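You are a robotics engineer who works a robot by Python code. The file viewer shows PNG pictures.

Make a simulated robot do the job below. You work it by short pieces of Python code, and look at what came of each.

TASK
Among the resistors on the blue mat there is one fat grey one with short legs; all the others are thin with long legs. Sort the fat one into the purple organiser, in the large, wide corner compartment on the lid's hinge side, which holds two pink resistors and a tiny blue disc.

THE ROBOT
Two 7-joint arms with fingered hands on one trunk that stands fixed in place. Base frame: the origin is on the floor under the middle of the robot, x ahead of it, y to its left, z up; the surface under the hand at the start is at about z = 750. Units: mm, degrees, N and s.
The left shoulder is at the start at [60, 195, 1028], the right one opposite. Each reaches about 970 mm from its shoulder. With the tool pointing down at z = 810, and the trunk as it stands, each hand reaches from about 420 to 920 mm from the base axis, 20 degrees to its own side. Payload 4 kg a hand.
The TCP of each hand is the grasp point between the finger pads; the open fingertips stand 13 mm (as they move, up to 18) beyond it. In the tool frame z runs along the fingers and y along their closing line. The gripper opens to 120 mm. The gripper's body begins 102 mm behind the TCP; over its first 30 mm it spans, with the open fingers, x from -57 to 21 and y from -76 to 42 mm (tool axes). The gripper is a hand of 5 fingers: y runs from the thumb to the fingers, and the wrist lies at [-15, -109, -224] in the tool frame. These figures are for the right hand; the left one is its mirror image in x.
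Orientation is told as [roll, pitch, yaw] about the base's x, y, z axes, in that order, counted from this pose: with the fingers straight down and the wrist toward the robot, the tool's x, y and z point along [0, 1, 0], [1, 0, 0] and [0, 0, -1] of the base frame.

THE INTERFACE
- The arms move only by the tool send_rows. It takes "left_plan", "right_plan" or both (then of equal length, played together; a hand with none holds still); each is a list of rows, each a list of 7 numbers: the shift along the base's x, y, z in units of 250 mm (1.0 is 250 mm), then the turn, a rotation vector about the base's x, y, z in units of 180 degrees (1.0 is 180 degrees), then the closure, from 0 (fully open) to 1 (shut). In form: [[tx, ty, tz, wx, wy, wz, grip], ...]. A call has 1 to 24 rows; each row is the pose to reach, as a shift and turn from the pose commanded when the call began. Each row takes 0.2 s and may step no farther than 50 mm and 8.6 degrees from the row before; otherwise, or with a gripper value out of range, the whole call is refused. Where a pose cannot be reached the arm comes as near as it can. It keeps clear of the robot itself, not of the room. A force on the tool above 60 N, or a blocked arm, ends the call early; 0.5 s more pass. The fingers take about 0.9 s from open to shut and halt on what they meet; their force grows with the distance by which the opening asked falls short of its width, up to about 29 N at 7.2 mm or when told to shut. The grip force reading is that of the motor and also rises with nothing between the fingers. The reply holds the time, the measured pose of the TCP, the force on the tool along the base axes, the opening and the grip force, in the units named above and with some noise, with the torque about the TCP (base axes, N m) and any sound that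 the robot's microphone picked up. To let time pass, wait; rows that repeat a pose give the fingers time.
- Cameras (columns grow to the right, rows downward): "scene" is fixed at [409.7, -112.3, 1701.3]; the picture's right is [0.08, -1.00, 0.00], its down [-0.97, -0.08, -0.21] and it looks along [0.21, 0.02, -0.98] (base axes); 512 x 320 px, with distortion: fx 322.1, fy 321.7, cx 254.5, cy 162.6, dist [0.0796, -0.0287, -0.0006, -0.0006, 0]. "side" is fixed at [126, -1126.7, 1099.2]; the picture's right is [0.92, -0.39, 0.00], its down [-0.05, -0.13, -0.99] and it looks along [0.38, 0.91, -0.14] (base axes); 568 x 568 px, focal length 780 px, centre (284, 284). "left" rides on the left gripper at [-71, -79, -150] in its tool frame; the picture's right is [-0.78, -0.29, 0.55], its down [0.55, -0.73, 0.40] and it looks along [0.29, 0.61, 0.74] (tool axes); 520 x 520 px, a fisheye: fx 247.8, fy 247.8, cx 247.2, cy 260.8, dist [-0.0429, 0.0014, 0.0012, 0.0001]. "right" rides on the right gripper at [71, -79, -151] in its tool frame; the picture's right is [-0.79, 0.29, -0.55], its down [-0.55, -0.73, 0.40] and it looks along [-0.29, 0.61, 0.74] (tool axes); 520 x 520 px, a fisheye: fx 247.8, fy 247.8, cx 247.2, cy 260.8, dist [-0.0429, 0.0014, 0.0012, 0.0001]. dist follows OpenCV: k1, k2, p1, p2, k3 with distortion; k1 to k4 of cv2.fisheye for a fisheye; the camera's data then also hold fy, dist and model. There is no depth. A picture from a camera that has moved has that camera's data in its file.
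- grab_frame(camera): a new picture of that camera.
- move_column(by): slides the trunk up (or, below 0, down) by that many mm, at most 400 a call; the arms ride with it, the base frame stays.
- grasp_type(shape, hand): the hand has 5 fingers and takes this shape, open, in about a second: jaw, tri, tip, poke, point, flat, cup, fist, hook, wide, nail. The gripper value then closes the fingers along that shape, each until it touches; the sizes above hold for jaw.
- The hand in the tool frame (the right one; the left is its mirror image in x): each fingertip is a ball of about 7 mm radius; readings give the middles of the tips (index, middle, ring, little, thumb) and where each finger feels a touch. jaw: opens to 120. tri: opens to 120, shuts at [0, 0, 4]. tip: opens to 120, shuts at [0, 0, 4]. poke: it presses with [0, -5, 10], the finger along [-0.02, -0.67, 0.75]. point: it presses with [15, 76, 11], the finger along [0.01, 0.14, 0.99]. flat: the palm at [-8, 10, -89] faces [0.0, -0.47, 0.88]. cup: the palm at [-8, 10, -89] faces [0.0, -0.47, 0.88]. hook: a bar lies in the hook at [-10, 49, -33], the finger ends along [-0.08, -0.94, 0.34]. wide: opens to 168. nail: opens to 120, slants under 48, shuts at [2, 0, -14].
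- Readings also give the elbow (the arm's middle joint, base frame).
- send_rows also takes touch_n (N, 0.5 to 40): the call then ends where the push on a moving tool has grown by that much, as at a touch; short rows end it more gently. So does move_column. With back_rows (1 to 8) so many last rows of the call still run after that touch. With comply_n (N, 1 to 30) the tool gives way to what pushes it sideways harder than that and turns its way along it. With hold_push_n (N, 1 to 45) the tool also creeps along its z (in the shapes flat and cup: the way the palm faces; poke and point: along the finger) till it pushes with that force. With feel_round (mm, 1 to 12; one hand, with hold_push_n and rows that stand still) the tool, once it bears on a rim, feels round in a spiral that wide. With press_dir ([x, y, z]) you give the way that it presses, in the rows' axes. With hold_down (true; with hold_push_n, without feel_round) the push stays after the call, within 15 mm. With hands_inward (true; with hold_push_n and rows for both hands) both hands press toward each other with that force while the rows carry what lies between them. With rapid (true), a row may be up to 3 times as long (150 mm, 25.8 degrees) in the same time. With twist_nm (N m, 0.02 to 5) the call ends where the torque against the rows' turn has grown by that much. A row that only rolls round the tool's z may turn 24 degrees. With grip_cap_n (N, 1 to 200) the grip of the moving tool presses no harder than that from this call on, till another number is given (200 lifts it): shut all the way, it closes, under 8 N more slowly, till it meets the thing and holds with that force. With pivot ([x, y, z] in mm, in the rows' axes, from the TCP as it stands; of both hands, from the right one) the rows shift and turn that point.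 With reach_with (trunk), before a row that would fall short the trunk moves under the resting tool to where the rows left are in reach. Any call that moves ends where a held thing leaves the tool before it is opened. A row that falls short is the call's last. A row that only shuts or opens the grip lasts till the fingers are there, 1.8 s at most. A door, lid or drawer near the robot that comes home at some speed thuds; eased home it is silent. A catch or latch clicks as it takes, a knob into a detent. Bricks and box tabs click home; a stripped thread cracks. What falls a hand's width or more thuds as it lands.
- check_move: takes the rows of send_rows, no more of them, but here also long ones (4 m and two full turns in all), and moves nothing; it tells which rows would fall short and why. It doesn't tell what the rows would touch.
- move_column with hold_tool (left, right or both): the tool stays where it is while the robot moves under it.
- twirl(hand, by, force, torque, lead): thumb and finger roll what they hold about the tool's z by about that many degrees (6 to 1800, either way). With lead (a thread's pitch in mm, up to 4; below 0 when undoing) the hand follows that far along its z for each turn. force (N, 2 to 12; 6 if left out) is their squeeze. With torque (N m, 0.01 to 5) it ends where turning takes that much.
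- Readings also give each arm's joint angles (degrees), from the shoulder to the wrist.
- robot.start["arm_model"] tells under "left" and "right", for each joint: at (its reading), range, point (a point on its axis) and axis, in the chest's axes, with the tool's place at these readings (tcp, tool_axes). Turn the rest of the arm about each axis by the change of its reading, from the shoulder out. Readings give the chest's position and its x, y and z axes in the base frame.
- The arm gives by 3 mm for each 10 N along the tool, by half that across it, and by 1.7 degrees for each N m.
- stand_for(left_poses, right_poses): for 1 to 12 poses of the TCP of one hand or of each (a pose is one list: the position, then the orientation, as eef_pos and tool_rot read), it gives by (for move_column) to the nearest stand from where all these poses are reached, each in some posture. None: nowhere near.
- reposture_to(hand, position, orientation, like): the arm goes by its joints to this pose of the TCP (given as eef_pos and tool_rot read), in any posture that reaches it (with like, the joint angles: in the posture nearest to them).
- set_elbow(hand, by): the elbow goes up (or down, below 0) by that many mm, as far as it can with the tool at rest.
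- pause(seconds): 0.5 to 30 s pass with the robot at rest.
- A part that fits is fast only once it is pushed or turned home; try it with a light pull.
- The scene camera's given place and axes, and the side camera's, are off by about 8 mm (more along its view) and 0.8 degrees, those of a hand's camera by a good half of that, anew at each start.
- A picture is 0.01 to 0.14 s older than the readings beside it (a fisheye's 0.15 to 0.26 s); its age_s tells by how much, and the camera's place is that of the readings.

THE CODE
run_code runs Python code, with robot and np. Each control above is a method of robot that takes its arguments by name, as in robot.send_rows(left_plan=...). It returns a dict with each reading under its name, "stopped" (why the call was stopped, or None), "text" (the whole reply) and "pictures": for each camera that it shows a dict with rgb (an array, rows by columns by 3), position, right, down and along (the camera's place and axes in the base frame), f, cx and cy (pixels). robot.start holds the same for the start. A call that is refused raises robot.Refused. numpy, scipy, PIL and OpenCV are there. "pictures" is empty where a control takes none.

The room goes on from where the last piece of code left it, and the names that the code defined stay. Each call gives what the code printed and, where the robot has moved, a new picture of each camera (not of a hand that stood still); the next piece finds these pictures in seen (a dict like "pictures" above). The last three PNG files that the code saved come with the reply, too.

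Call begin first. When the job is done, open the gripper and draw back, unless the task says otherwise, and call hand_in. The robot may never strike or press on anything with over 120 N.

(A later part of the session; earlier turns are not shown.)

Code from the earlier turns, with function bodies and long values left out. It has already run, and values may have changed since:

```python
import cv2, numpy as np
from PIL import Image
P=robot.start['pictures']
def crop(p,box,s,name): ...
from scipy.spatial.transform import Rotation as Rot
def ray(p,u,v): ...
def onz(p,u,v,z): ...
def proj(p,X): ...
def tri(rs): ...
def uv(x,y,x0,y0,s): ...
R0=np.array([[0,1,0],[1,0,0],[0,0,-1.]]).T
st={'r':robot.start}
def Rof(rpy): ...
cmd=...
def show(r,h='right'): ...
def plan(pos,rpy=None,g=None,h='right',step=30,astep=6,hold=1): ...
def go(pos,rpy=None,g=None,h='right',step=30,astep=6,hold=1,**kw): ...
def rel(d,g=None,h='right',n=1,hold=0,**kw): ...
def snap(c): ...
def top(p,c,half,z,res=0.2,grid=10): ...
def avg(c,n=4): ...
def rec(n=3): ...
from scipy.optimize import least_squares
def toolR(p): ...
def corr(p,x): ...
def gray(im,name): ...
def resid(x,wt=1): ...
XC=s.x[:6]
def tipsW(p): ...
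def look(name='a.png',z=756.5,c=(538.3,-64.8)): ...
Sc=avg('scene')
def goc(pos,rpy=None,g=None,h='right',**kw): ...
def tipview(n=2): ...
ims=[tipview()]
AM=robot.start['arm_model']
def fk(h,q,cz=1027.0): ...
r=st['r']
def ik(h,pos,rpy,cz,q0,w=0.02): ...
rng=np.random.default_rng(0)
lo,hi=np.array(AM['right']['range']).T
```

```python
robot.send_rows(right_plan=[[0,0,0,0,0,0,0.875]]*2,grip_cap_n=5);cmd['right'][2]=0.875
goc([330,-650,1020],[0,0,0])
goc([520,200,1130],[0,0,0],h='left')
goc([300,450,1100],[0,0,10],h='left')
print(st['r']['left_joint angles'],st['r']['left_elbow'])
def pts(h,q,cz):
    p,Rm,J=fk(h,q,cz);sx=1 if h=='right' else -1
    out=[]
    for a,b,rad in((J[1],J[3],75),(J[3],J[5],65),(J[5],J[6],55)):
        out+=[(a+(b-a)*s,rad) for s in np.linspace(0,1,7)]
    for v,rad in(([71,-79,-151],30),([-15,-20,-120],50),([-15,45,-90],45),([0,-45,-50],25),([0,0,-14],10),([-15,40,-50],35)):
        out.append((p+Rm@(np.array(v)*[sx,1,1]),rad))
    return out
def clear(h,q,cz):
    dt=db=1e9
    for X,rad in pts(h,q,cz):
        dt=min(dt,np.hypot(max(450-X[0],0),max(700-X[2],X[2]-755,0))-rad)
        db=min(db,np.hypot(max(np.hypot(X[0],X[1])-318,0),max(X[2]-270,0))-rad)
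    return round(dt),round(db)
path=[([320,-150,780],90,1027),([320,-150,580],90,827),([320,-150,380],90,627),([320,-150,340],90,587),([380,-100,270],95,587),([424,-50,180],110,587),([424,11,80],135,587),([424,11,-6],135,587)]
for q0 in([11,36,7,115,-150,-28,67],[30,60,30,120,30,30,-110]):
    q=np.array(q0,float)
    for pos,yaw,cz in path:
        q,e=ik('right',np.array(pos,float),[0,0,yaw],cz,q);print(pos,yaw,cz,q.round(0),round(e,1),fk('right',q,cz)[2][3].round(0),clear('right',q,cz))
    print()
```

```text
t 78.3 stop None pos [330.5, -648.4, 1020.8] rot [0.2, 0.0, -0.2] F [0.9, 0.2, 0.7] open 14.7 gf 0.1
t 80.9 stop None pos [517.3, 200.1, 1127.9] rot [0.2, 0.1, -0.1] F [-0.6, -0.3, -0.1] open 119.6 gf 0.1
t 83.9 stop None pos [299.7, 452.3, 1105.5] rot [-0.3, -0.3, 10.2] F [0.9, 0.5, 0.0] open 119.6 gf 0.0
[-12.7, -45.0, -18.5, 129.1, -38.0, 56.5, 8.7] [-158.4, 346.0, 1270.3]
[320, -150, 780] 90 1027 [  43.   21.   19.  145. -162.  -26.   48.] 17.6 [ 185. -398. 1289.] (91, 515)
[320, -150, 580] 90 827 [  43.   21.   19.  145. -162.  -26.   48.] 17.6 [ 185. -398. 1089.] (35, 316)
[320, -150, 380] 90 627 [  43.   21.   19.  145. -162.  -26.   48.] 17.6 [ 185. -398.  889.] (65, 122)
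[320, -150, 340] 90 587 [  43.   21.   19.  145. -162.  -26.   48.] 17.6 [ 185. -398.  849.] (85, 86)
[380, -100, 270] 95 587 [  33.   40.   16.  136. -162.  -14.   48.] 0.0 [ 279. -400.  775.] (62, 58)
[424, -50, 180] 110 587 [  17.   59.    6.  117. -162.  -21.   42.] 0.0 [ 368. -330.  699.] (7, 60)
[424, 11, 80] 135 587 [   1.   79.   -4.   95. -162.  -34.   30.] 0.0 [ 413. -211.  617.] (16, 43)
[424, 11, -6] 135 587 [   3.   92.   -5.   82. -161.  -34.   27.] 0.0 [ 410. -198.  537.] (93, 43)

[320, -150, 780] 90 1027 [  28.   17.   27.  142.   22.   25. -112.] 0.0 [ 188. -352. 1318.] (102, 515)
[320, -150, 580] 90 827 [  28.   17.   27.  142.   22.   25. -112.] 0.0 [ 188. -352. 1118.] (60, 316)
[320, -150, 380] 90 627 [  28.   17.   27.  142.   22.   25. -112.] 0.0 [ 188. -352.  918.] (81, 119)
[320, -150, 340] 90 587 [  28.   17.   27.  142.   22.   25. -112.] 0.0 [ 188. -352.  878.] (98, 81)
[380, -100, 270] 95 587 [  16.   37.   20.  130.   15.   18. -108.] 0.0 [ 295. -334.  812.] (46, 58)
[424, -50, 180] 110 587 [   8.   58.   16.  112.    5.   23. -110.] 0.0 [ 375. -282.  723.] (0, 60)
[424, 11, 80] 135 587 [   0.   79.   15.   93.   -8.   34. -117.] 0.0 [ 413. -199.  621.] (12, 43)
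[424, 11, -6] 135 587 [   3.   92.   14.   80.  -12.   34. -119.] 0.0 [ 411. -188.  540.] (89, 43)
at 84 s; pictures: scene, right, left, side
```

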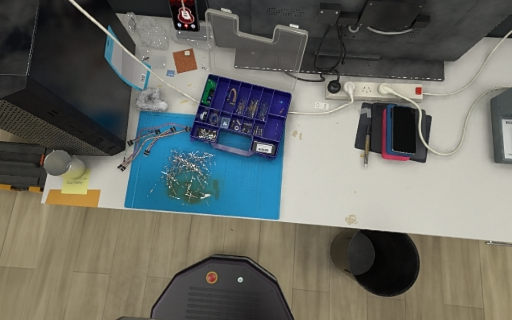

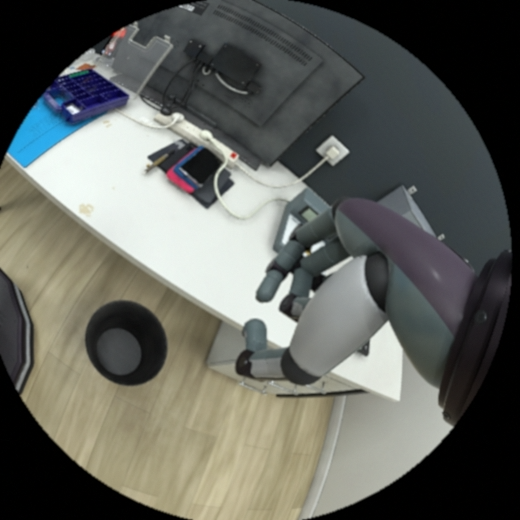

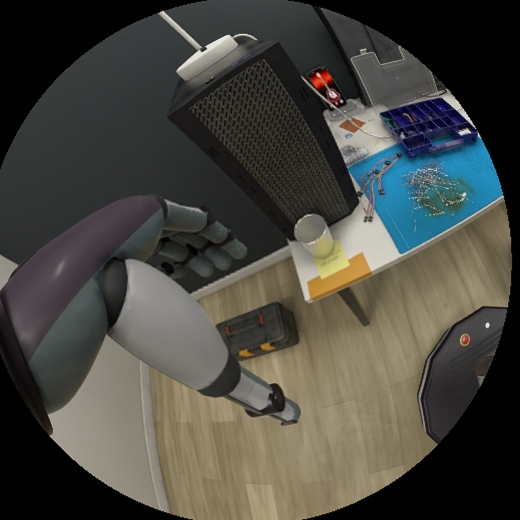

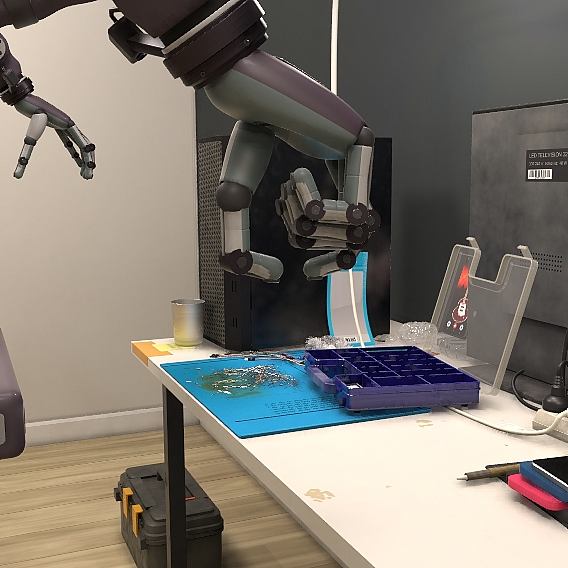

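```python
def ike(h,pos,rpy,cz,q0,elb):
    Rt=Rof(rpy).as_matrix()@R0;lo,hi=np.array(AM[h]['range']).T
    def f(q):
        p,Rm,J=fk(h,q,cz)
        return np.r_[p-pos,Rot.from_matrix(Rm@Rt.T).as_rotvec(degrees=True)*4,0.005*(q-q0),0.02*(J[3]-elb)]
    s=least_squares(f,np.clip(q0,lo+9,hi-9),bounds=(lo+8,hi-8))
    return s.x,np.linalg.norm(s.fun[:6])
path=[([330,-200,900],60,1027),([330,-120,800],80,1027),([330,-120,600],80,827),([330,-120,360],80,587),([380,-100,270],90,587),([424,-50,180],100,587),([424,11,80],120,587),([424,11,-6],135,587)]
q=np.array([60,50,60,130,-60,30,-20.]);QP=[]
for pos,yaw,cz in path:
    q,e=ike('right',np.array(pos,float),[0,0,yaw],cz,q,np.array([200,-520,cz+0]));QP.append(q);print(pos,yaw,cz,q.round(0),round(e,1),fk('right',q,cz)[2][3].round(0),clear('right',q,cz))
print(st['r']['right_joint angles'])
```

```text
[330, -200, 900] 60 1027 [  82.  -24.   65.  139.   54.   51. -115.] 1.3 [  75. -183. 1381.] (178, 638)
[330, -120, 800] 80 1027 [ -31.   18.  -32.  139.   57.   32. -131.] 1.1 [ 191. -253. 1351.] (101, 535)
[330, -120, 600] 80 827 [ -31.   18.  -32.  139.   57.   32. -131.] 1.1 [ 191. -253. 1151.] (52, 335)
[330, -120, 360] 80 587 [ -31.   18.  -32.  139.   57.   32. -131.] 1.1 [ 191. -253.  911.] (93, 99)
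[380, -100, 270] 90 587 [ 32.  39.  35. 139. -25.  10. -68.] 0.4 [ 279. -384.  791.] (62, 61)
[424, -50, 180] 100 587 [ 54.  80.  53. 127. -90.  41. -34.] 0.1 [ 293. -456.  535.] (153, 67)
[424, 11, 80] 120 587 [ 41.  95.  47. 108. -83.  47. -59.] 0.1 [ 342. -371.  466.] (183, 55)
[424, 11, -6] 135 587 [ 36. 105.  45.  90. -78.  54. -83.] 0.2 [ 346. -316.  417.] (221, 43)
[125.8, 60.5, 125.9, 104.6, -63.7, 72.6, -10.5]
at 84 s; pictures: none, as the robot has not moved
```

```python
def stat(h='right'):
    r=st['r'];cz=r['chest position'][2]
    print('  q',r[h+'_joint angles'],'elbow',r[h+'_elbow'],'cz',cz,'clear',clear(h,r[h+'_joint angles'],cz))
q,e=ik('right',np.array([340,-200,920.]),[0,0,70],1030,np.array([35,5,35,140,10,25,-80.]));print(q,e)
r=robot.reposture_to(hand='right',position=[340,-200,920],orientation=[0,0,70],like=[float(x) for x in q]);st['r']=r;show(r);stat()
goc([330,-140,790],[0,0,80]);stat()
```

```text
[ 31.29 -10.44  26.66 137.29  29.74  44.94 -96.73] 0.008115315095030507
t 88.9 stop None pos [339.4, -199.1, 918.8] rot [0.0, -0.1, 69.9] F [-0.2, -0.5, 0.2] open 14.7 gf 0.1
  q [29.8, -10.4, 25.4, 137.4, 29.6, 44.6, -96.5] elbow [40.8, -288.1, 1373.2] cz 1030.4 clear (196, 659)
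t 90.4 stop None pos [329.8, -142.0, 790.1] rot [-0.1, 0.1, 80.0] F [0.0, -0.1, -0.2] open 14.7 gf 0.0
  q [26.2, 15.4, 26.9, 142.7, 29.3, 19.7, -109.2] elbow [181.7, -346.4, 1329.1] cz 1030.4 clear (95, 527)
at 90 s; pictures: scene, right, side
```

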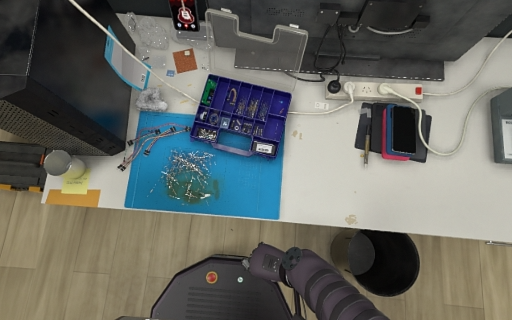

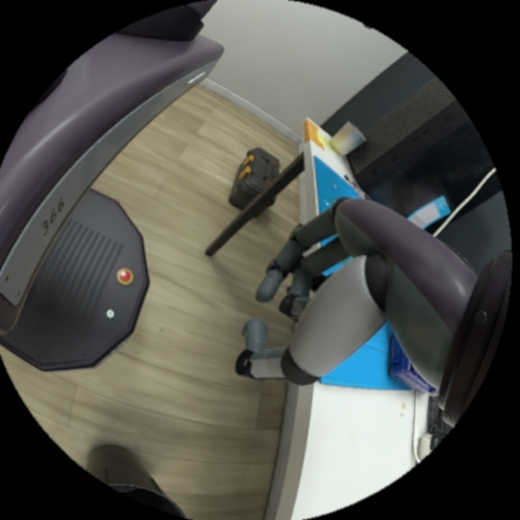

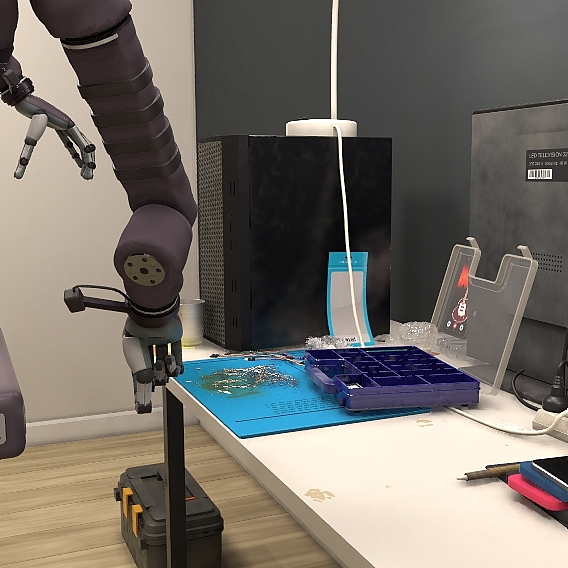

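```python
def clear(h,q,cz):
    dt=db=1e9
    for X,rad in pts(h,q,cz):
        dt=min(dt,np.hypot(max(450-X[0],0),max(650-X[2],X[2]-755,0))-rad)
        db=min(db,np.hypot(max(np.hypot(X[0],X[1])-318,0),max(X[2]-270,0))-rad)
    return round(dt),round(db)
r=robot.move_column(by=-200);st['r']=r;show(r);show(r,'left');stat()
if not r['stopped']:
    r=robot.move_column(by=-200);st['r']=r;show(r);show(r,'left');stat()
G1=corr(rec(),XC)
Image.fromarray(top(G1,(424,11),60,2,0.2)).save('a.png')
```

```text
t 93.5 stop None pos [331.2, -141.2, 590.7] rot [-0.1, 0.0, 80.0] F [0.2, 0.2, 0.0] open 14.7 gf 0.0
t 93.5 stop None pos [300.4, 451.6, 905.0] rot [-0.3, -0.2, 10.2] F [-0.6, 0.7, -0.3] open 119.6 gf 0.0
  q [26.4, 15.6, 26.9, 142.7, 29.5, 19.6, -109.4] elbow [182.1, -348.4, 1129.3] cz 833.0 clear (51, 330)
t 96.6 stop None pos [330.4, -141.2, 392.2] rot [-0.1, 0.0, 80.0] F [-0.4, 0.1, -0.3] open 14.7 gf 0.0
t 96.6 stop None pos [301.6, 453.7, 704.4] rot [-0.3, -0.2, 10.2] F [-0.1, -0.9, 0.7] open 119.6 gf 0.0
  q [26.1, 15.6, 26.6, 142.8, 29.8, 19.6, -109.8] elbow [179.6, -343.7, 929.9] cz 632.7 clear (64, 132)
at 97 s; pictures: scene, right, left, side, a.png
```

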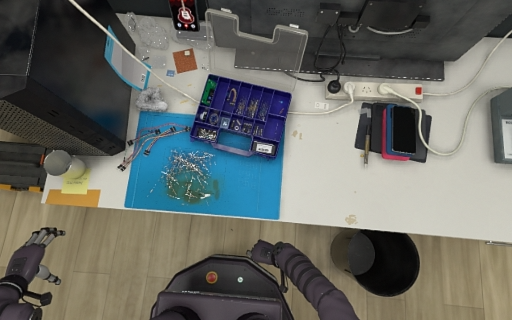

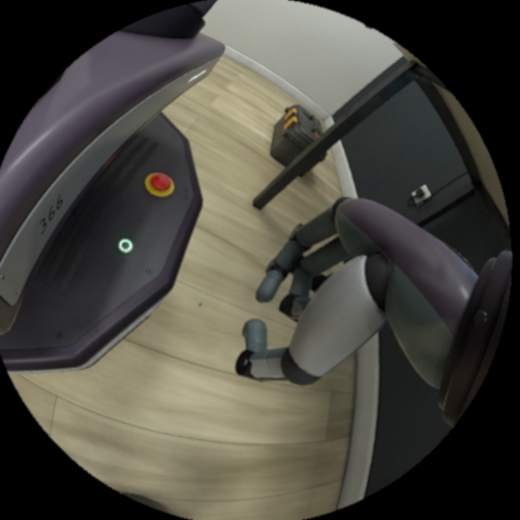

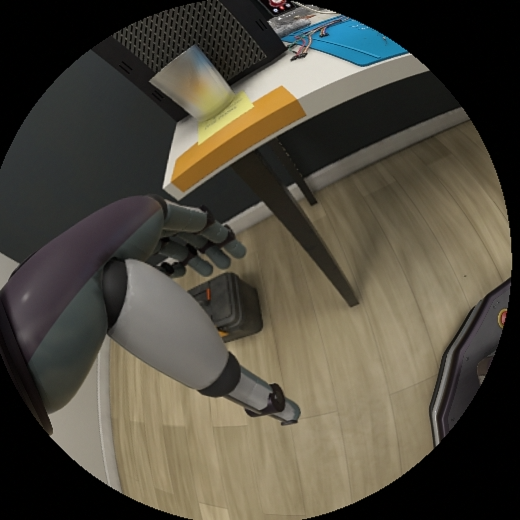

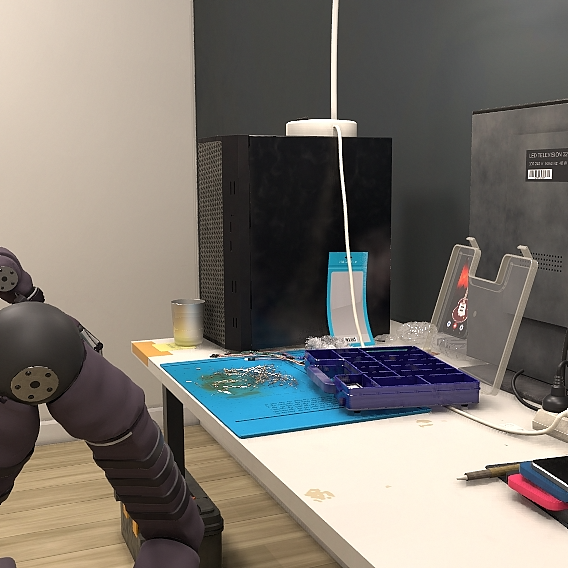

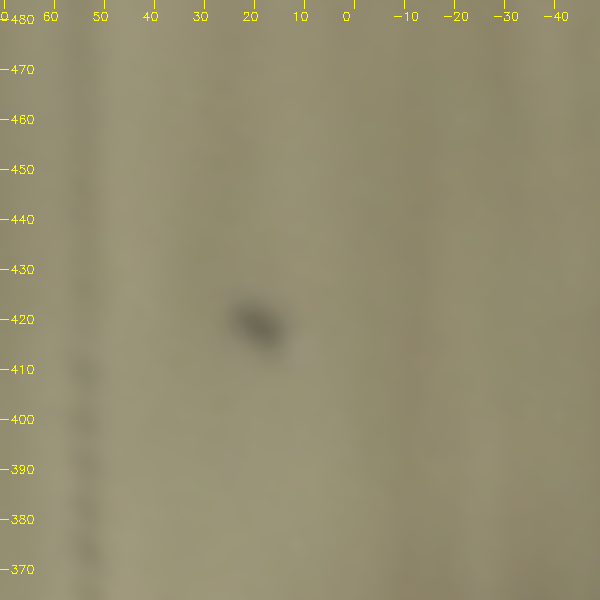

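```python
r=robot.move_column(by=-30);st['r']=r;show(r);stat()
goc([385,-130,290],[0,0,85],step=20);stat()
r=robot.set_elbow(hand='right',by=-150);st['r']=r;show(r);stat()
```

```text
t 98.2 stop None pos [331.1, -141.1, 361.1] rot [-0.1, 0.0, 80.0] F [0.2, 0.4, 0.1] open 14.7 gf 0.0
  q [26.4, 16.1, 26.7, 142.7, 29.6, 19.2, -109.9] elbow [182.5, -346.8, 902.2] cz 603.9 clear (75, 103)
t 99.8 stop None pos [384.2, -129.5, 289.4] rot [0.0, -0.1, 85.2] F [0.0, 1.0, 0.6] open 14.7 gf 0.0
  q [22.3, 34.3, 21.4, 131.3, 19.7, 15.5, -109.3] elbow [274.1, -356.6, 835.1] cz 603.9 clear (37, 84)
t 102.5 stop None pos [385.0, -129.9, 288.9] rot [0.0, 0.0, 85.2] F [-0.5, 0.4, 0.2] open 14.7 gf 0.0
  q [67.5, 54.7, 60.8, 145.2, -82.6, 29.0, -23.3] elbow [202.1, -503.5, 688.7] cz 599.0 clear (75, 84)
at 103 s; pictures: scene, right, left, side
```

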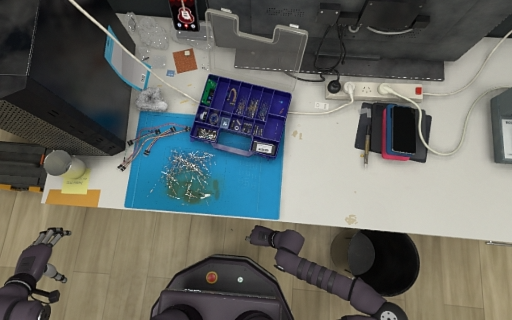

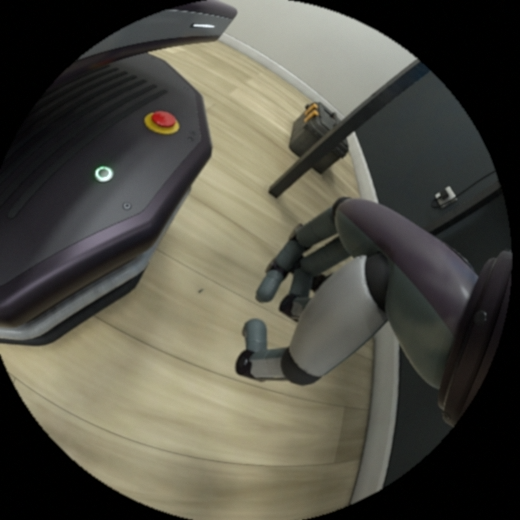

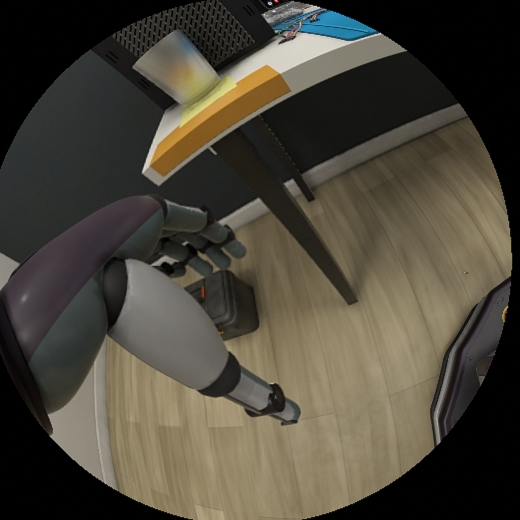

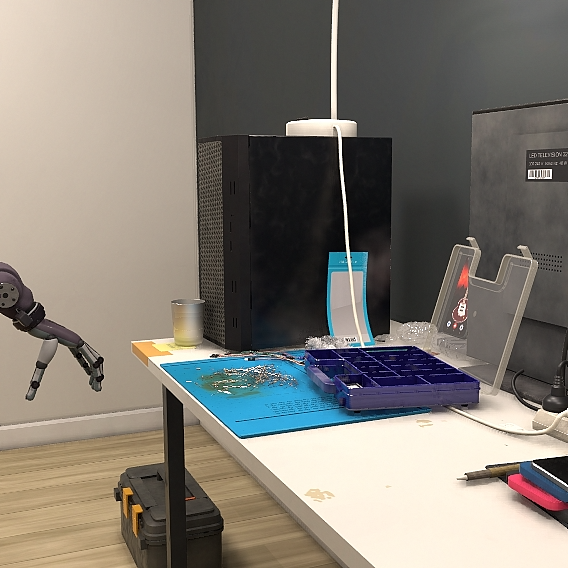

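```python
for pos,yaw in (([415,-100,220],92),([425,-50,150],105),([425,0,90],125),([420,19,50],140)):
    goc(pos,[0,0,yaw],step=20,astep=4);stat()
    if min(clear('right',st['r']['right_joint angles'],st['r']['chest position'][2]))<25: print('tight');break
G2=corr(rec(),XC)
Image.fromarray(top(G2,(418,19),30,2,0.1)).save('a.png')
```

```text
t 104.5 stop None pos [414.4, -101.4, 219.9] rot [0.0, 0.0, 92.0] F [-1.1, 0.0, 0.0] open 14.7 gf 0.1
  q [57.8, 66.5, 51.0, 134.3, -87.2, 31.1, -29.5] elbow [265.0, -482.8, 620.7] cz 598.1 clear (91, 76)
t 106.0 stop None pos [426.2, -50.1, 151.6] rot [0.4, 0.1, 104.8] F [0.4, -1.5, 0.1] open 14.7 gf 0.1
  q [47.4, 79.1, 46.1, 121.5, -83.3, 36.0, -43.9] elbow [318.8, -434.5, 555.6] cz 598.0 clear (88, 63)
t 107.7 stop None pos [423.2, -0.3, 89.3] rot [-0.3, -0.1, 125.0] F [1.1, -0.1, 0.2] open 14.7 gf 0.1
  q [38.3, 92.1, 45.3, 106.3, -76.6, 46.5, -67.2] elbow [350.8, -365.7, 495.0] cz 600.9 clear (106, 50)
t 109.2 stop None pos [421.3, 19.4, 50.2] rot [0.0, -0.1, 140.3] F [0.0, 1.4, 0.5] open 14.7 gf 0.1
  q [32.2, 99.8, 45.5, 94.9, -73.5, 55.8, -83.3] elbow [362.9, -312.6, 464.9] cz 600.5 clear (128, 38)
at 110 s; pictures: scene, right, side, a.png
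```

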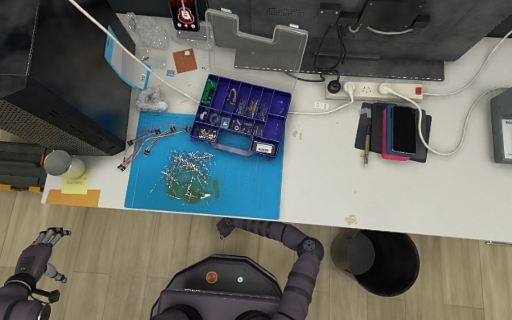

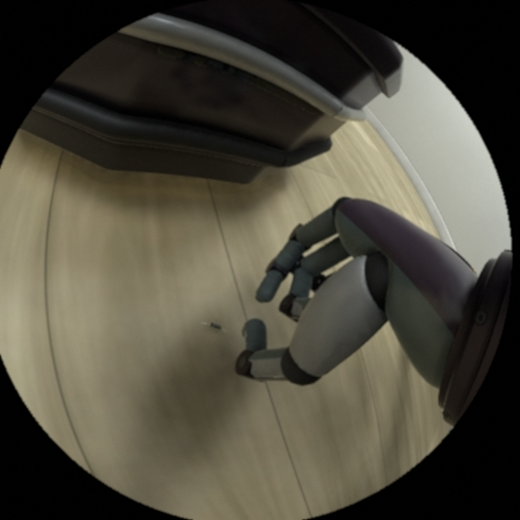

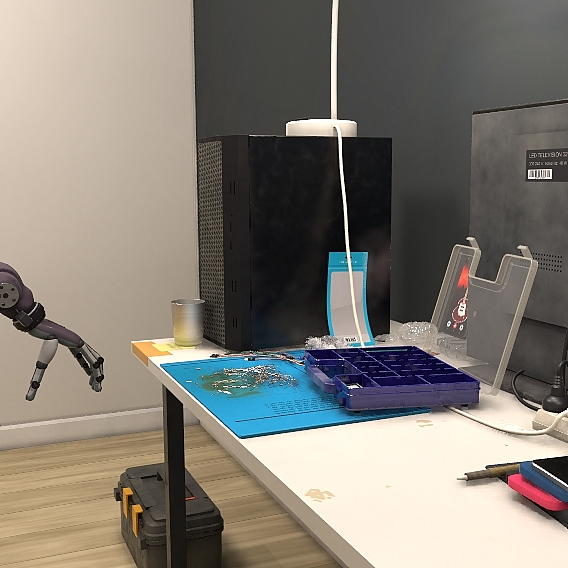

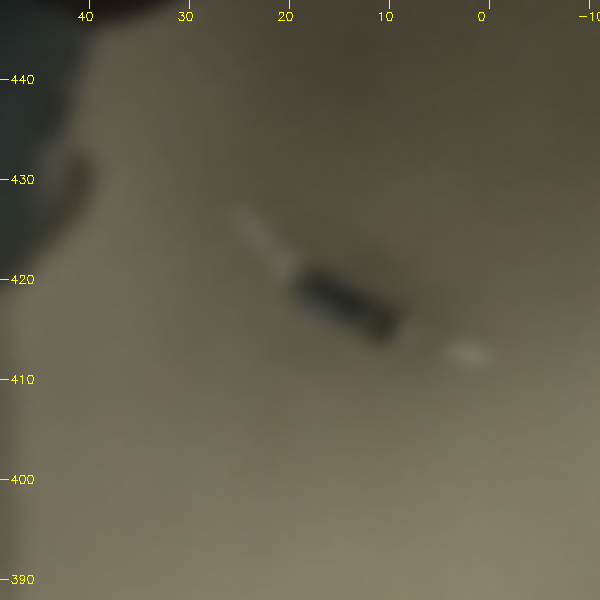

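```python
def tw(yaw,v): return Rof([0,0,yaw]).as_matrix()@R0@np.array(v,float)
RC=np.array([417.3,14.1,0]);YAW=154
tg=RC-tw(YAW,[2,-1,0])
goc([tg[0],tg[1],30],[0,0,YAW],step=10,astep=4,hold=3);stat()
pa=look('a.png',z=2,c=RC[:2])
goc([tg[0],tg[1],8],[0,0,YAW],step=6,hold=3,touch_n=3);stat()
pb=look('b.png',z=2,c=RC[:2])
```

```text
t 111.1 stop None pos [416.6, 17.6, 31.6] rot [0.1, -0.1, 153.7] F [0.2, 0.6, 0.7] open 14.7 gf 0.0
  q [28.1, 102.8, 44.8, 88.6, -71.8, 63.0, -96.1] elbow [372.4, -288.2, 456.9] cz 600.5 clear (134, 25)
tips [[401.49  22.86  44.73]
 [430.76   9.18  45.67]] mid [416.12  16.02  45.2 ]
t 113.3 stop None pos [417.8, 14.8, 7.7] rot [0.0, 0.2, 154.1] F [-0.6, 0.4, 0.8] open 14.7 gf 0.0
  q [28.3, 105.7, 44.1, 85.0, -73.4, 62.7, -98.3] elbow [365.2, -278.7, 441.2] cz 601.0 clear (150, 24)
tips [[402.57  20.05  20.84]
 [431.93   6.57  21.95]] mid [417.25  13.31  21.4 ]
at 114 s; pictures: scene, right, side, a.png, b.png
```

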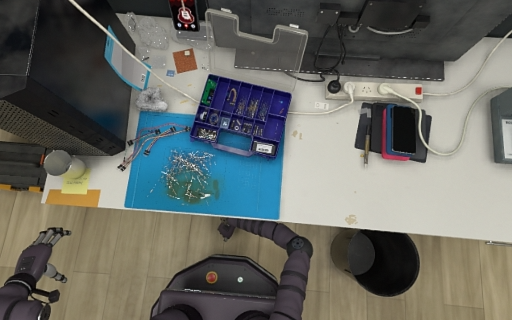

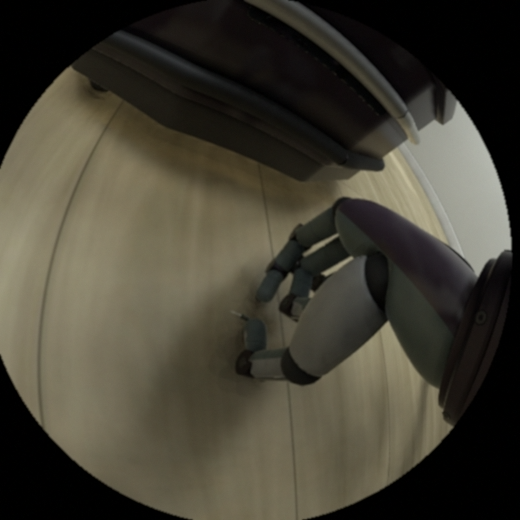

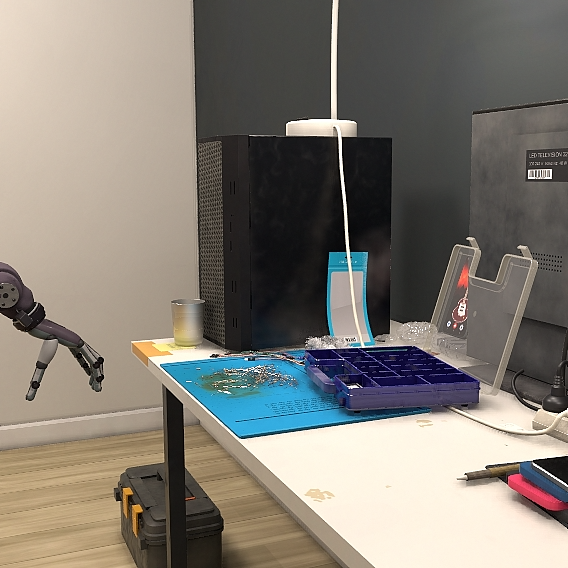

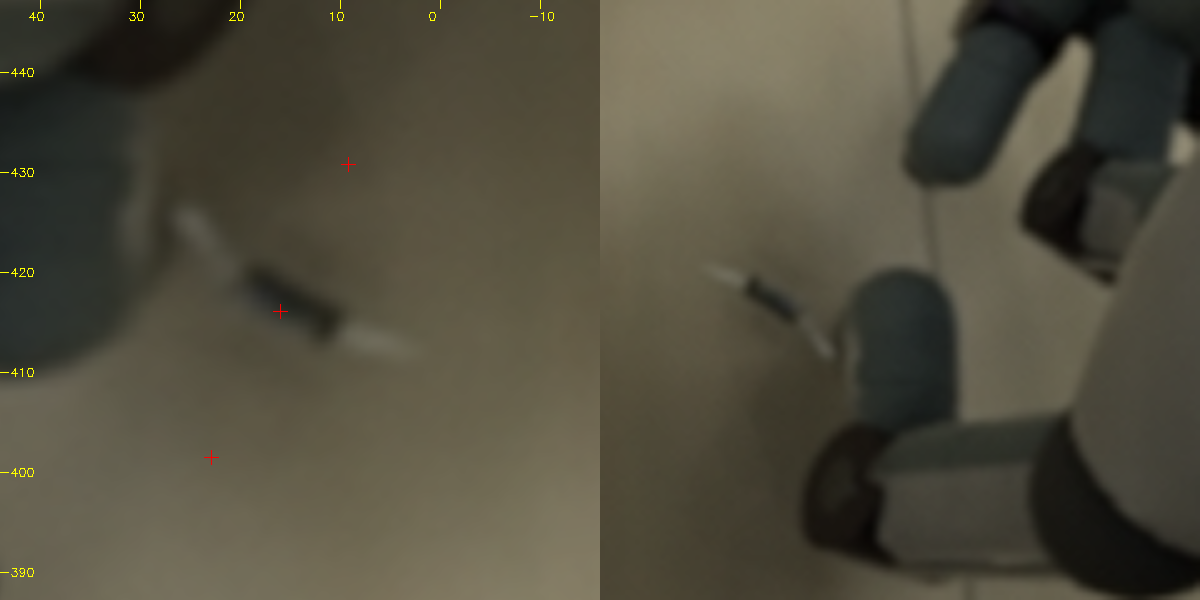

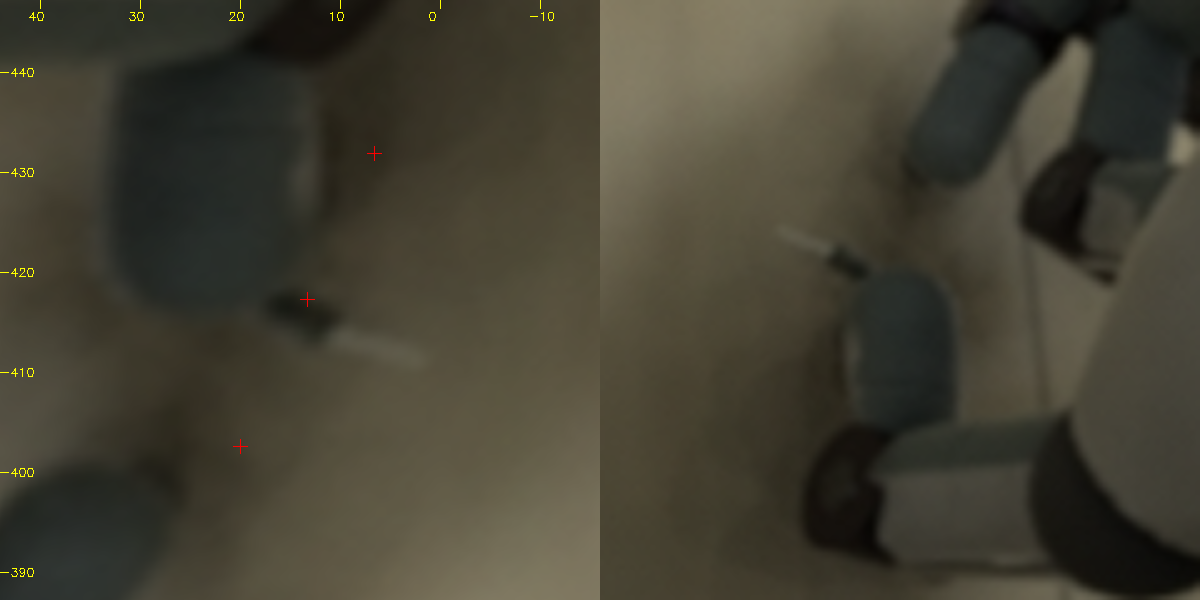

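```python
def tinfo(r):
    t=np.array(r['right_fingertips']);print('   tips',t[0],t[4],'D',round(float(t[0,1]-t[4,1]),1),'touch',[x for i,x in enumerate(r.get('right_touch') or []) if i in(0,4)],'meanF',r.get('right_mean force'))
rel([0,1.0,-8],n=3,touch_n=3)
r=rel([0,0,0],n=10,hold_push_n=3);tinfo(r)
pc=look('a.png',z=2,c=RC[:2])
```

```text
t 115.1 stop None pos [418.1, 15.9, -0.7] rot [-0.1, 0.2, 154.1] F [-0.3, 0.0, -0.2] open 14.7 gf 0.0
t 117.5 stop None pos [417.3, 16.7, -5.4] rot [-0.1, 0.2, 154.2] F [-0.5, -0.3, 2.4] open 15.5 gf 0.1
   tips [  1.3  14.1 -13.5] [  1.1 -14.7 -13.7] D 28.8 touch [[4.2, 16.0, -7.1], None] meanF [-0.13, -0.21, 1.36]
tips [[404.01  21.71   8.25]
 [430.     9.31   8.55]] mid [417.    15.51   8.4 ]
at 118 s; pictures: scene, right, side, a.png
```

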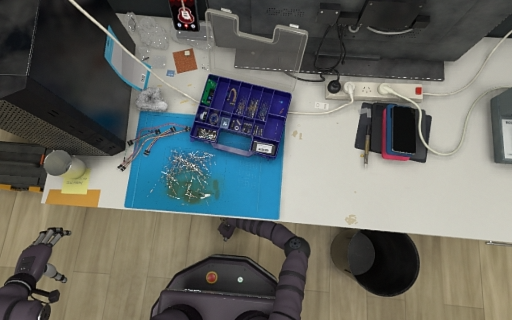

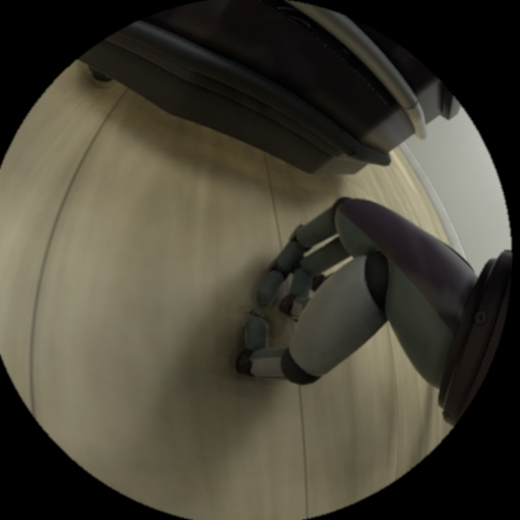

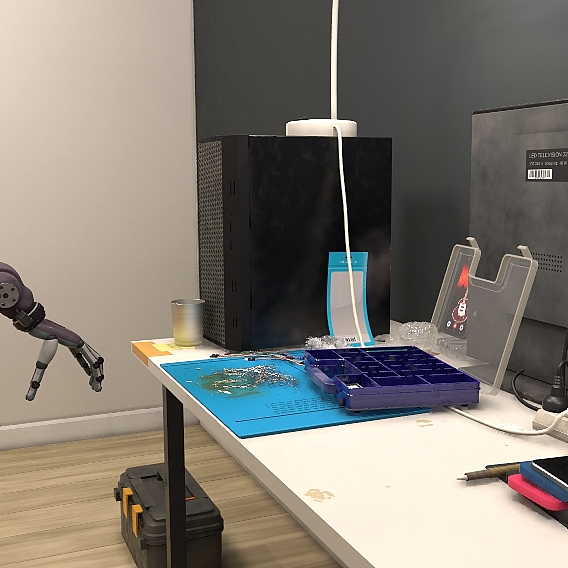

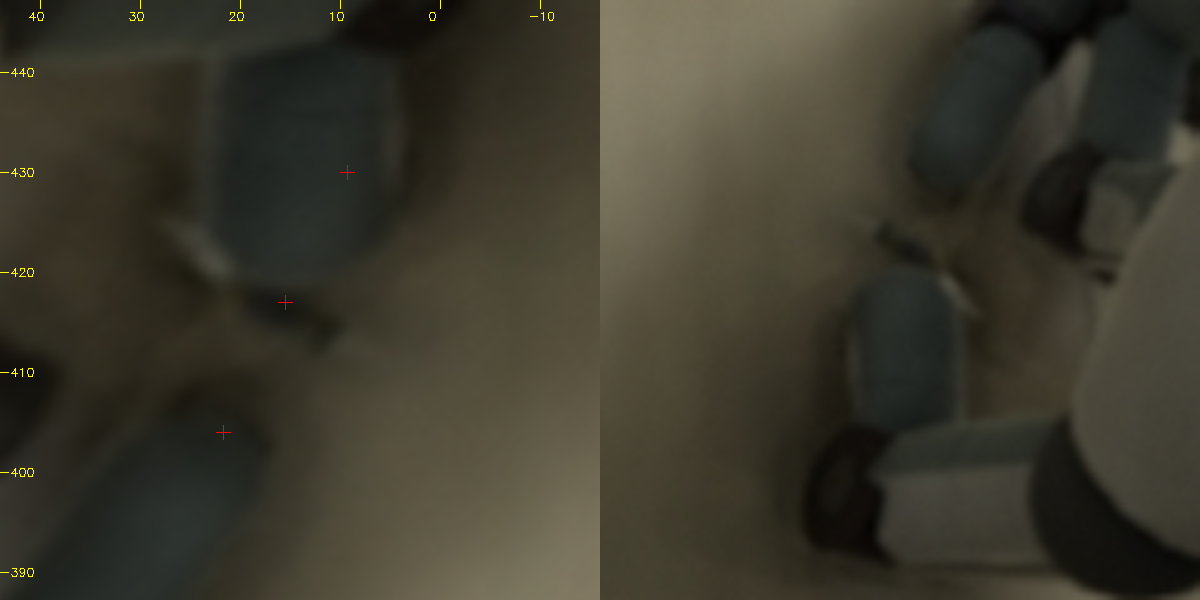

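```python
r=rel([0,0,0],n=8,hold_push_n=5);tinfo(r)
r=rel([0,0,0],g=0.96,n=8,hold_push_n=5);tinfo(r)
r=rel([0,0,0],n=6,hold_push_n=5);tinfo(r)
def zoom(n=6,box=(220,285,290,345),s=10):
    p=avg('right',n);a=p['rgb'][box[1]:box[3],box[0]:box[2]].astype(np.float32)
    a=np.clip((a-15)*255/(np.percentile(a,99.5)-15),0,255).astype(np.uint8)
    return cv2.resize(a,None,fx=s,fy=s,interpolation=cv2.INTER_CUBIC)
Z=[zoom()];Image.fromarray(Z[0]).save('a.png')
```

```text
t 119.8 stop None pos [417.2, 16.7, -5.1] rot [0.0, 0.1, 154.1] F [0.8, -1.0, 5.5] open 14.9 gf 0.0
   tips [  1.3  14.1 -13.5] [  1.1 -15.9 -13.9] D 30.0 touch [[4.4, 13.4, -6.0], None] meanF [-0.61, -0.87, 4.52]
t 121.7 stop stopped in row 3 (right hand): the held thing left the tool; the commanded pose is now the measured one pos [418.6, 16.3, -6.3] rot [0.0, 0.4, 154.0] F [2.1, -1.9, 3.7] open 4.0 gf 0.0
   tips [  2.1   8.4 -12.6] [  1.9 -10.8 -13.9] D 19.2 touch [[4.1, 14.3, -5.4], None] meanF [-2.25, 0.23, 3.25]
t 123.2 stop None pos [418.9, 16.0, -6.1] rot [0.0, 0.3, 154.2] F [1.6, -3.3, 5.8] open 4.9 gf 0.1
   tips [  2.1   8.4 -12.6] [  2.4 -11.  -14. ] D 19.4 touch [[4.0, 13.4, -6.1], None] meanF [1.44, -2.02, 5.09]
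at 123 s; pictures: scene, right, side, a.png
```

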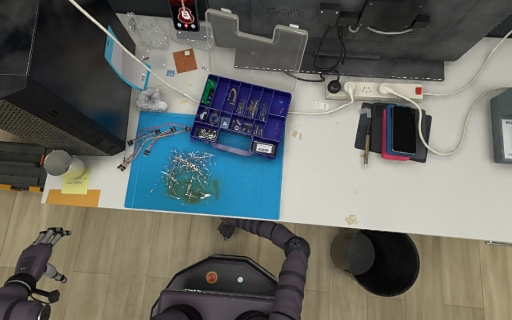

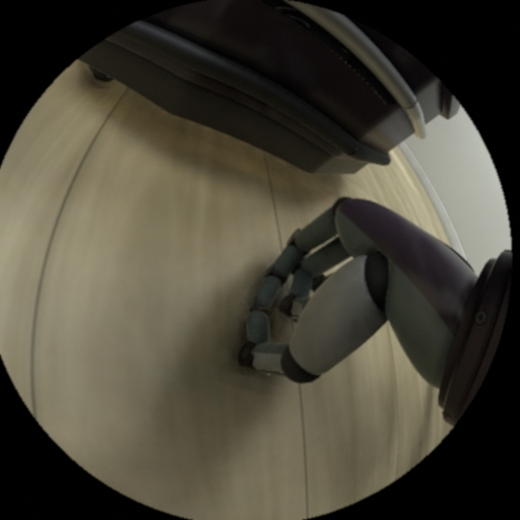

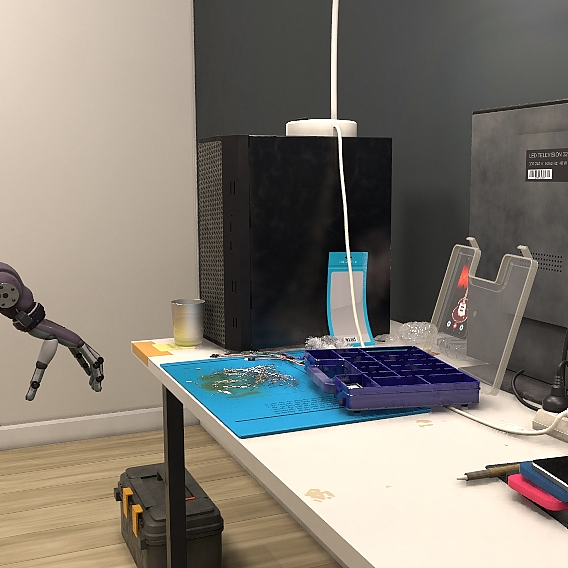

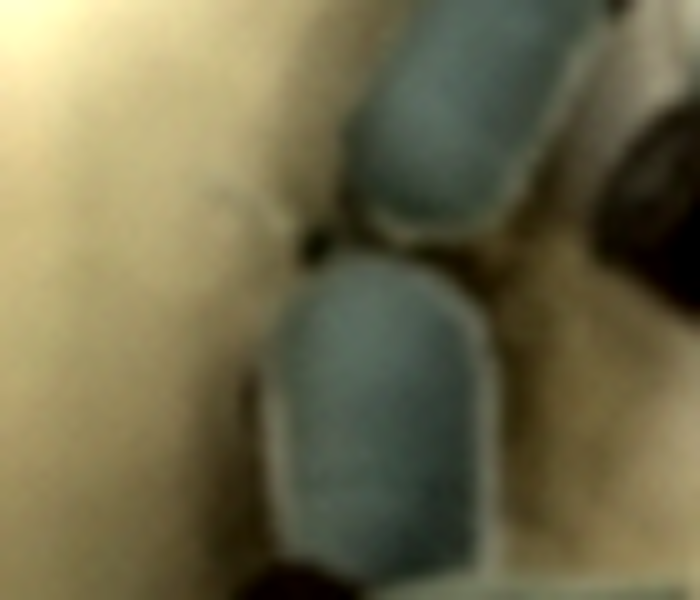

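```python
rel([0,0,1.5],n=1,hold=1)
r=st['r'];p0=np.array(r['right_eef_pos'])
w=(Rof([0,-2.3,154])*Rof(r['right_tool_rot']).inv()).as_rotvec(degrees=True)
rows=[[0,0,0]+[float(x) for x in w*k/180]+[cmd['right'][2]] for k in (0.5,1,1,1)]
r=robot.send_rows(right_plan=rows,pivot=[0,0,7]);st['r']=r;show(r);tinfo(r)
r=rel([0,0,0],n=8,hold_push_n=4);tinfo(r)
Z.append(zoom());Image.fromarray(np.hstack(Z[-2:])).save('a.png')
```

```text
t 123.8 stop None pos [417.6, 16.6, -5.6] rot [-0.1, 0.3, 154.2] F [2.3, -1.0, 3.4] open 5.1 gf 0.1
t 124.7 stop None pos [417.5, 16.4, -6.2] rot [0.0, -2.1, 154.1] F [1.4, 0.3, 2.7] open 6.4 gf 0.0
   tips [  1.5  10.9 -11.5] [  2.4 -11.  -14. ] D 21.9 touch [[4.9, 7.6, -5.2], None] meanF [0.89, 0.16, 2.42]
t 126.5 stop None pos [415.8, 16.6, -5.6] rot [0.0, -2.1, 154.1] F [-0.8, 0.5, 3.4] open 6.1 gf 0.1
   tips [  1.9   9.6 -12.8] [  1.8 -11.  -14.5] D 20.6 touch [[6.3, 5.4, -6.2], [2.1, -11.1, -7.1]] meanF [-0.38, 0.53, 3.3]
at 127 s; pictures: scene, side, a.png
```

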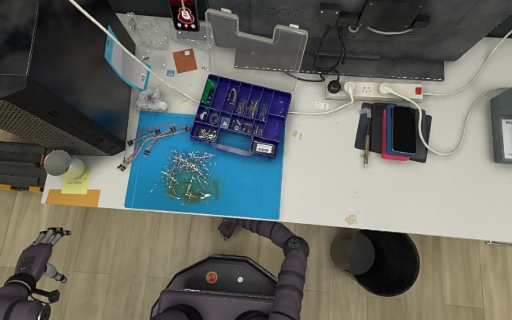

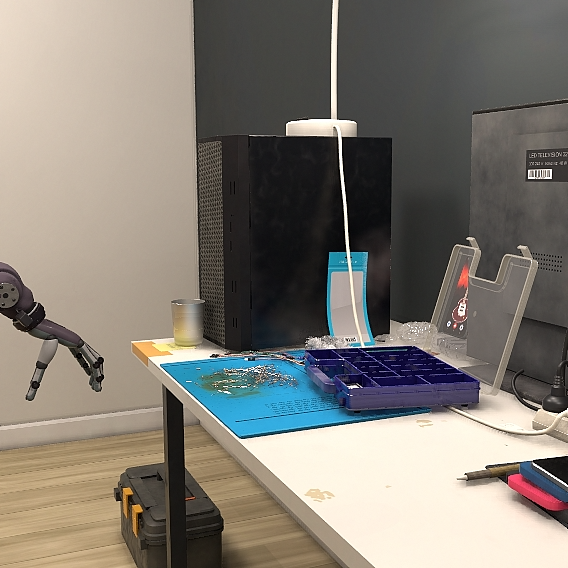

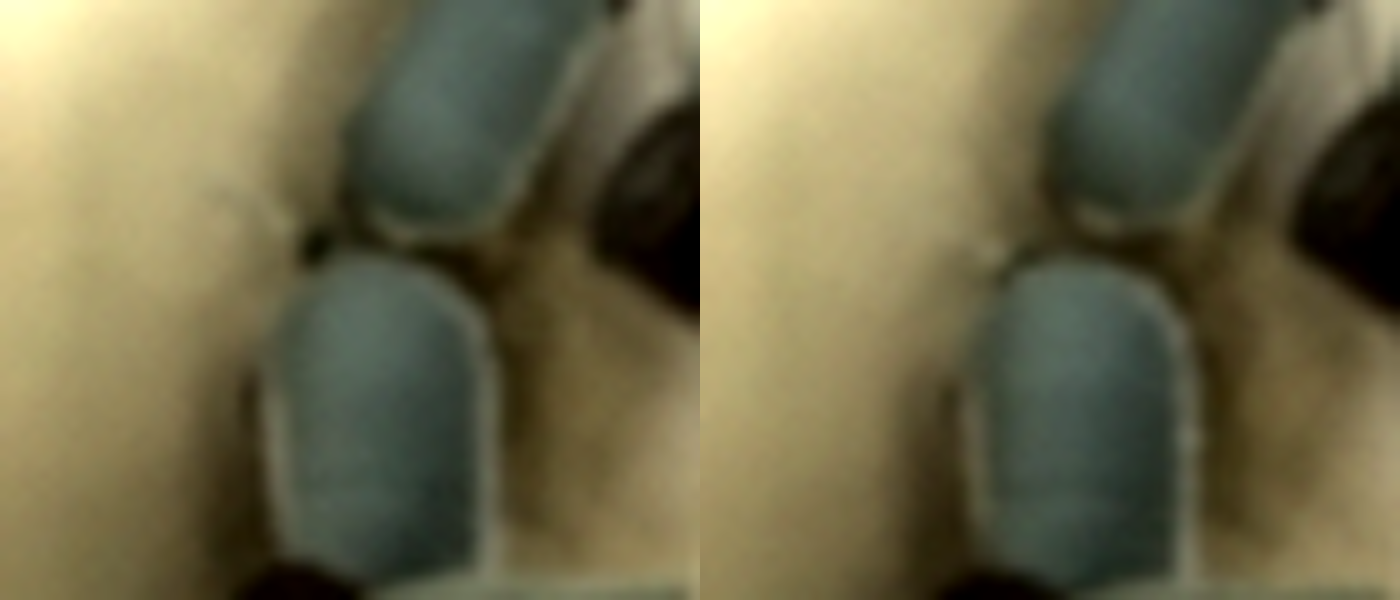

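```python
r=rel([0,0,0],n=3,hold_push_n=5);tinfo(r)
r=rel([0,0,0],g=1.0,n=6,hold_push_n=5,grip_cap_n=5);tinfo(r)
r=rel([0,0,0],n=6,hold_push_n=5);tinfo(r)
for i in range(2):
    r=robot.pause(seconds=0.5);st['r']=r;show(r);tinfo(r)
Z.append(zoom());Image.fromarray(np.hstack(Z[-2:])).save('a.png')
```

```text
t 127.6 stop None pos [416.3, 16.6, -5.8] rot [0.0, -2.1, 154.1] F [-0.9, -1.6, 5.9] open 5.9 gf 0.0
   tips [  1.9   9.6 -12.8] [  2.3 -10.2 -14.6] D 19.8 touch [[5.7, 4.4, -4.9], [1.9, -9.6, -6.2]] meanF [-0.62, -0.58, 4.41]
t 129.2 stop None pos [416.0, 16.7, -6.1] rot [0.2, -2.4, 154.1] F [1.0, 0.3, 4.8] open 1.1 gf 5.3
   tips [  1.9   5.9 -13.4] [  1.8  -9.8 -15.7] D 15.7 touch [[1.8, 2.5, -8.3], [1.0, -5.4, -9.0]] meanF [-0.24, 0.03, 4.28]
t 130.6 stop None pos [416.1, 17.7, -6.4] rot [0.2, -2.4, 154.1] F [-0.6, 1.6, 3.9] open 1.1 gf 4.7
   tips [  1.6   5.3 -13.8] [  1.8  -9.8 -15.7] D 15.1 touch [[2.6, 3.5, -7.8], [0.6, -5.0, -9.4]] meanF [0.19, 0.97, 4.87]
t 131.1 stop None pos [416.1, 17.7, -6.4] rot [0.2, -2.4, 154.1] F [-0.7, 1.5, 4.7] open 1.1 gf 4.8
   tips [  1.6   5.3 -13.8] [  1.8  -9.8 -15.7] D 15.1 touch [[1.6, 4.0, -7.6], [0.7, -4.7, -8.2]] meanF [0.02, 1.43, 4.24]
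t 131.6 stop None pos [416.1, 17.7, -6.4] rot [0.2, -2.4, 154.1] F [-0.3, 1.7, 3.8] open 1.1 gf 4.4
   tips [  1.6   5.3 -13.8] [  1.8  -9.8 -15.7] D 15.1 touch [[2.4, 3.1, -7.7], [1.3, -5.5, -9.9]] meanF [0.4, 1.17, 4.24]
at 132 s; pictures: scene, right, side, a.png
```

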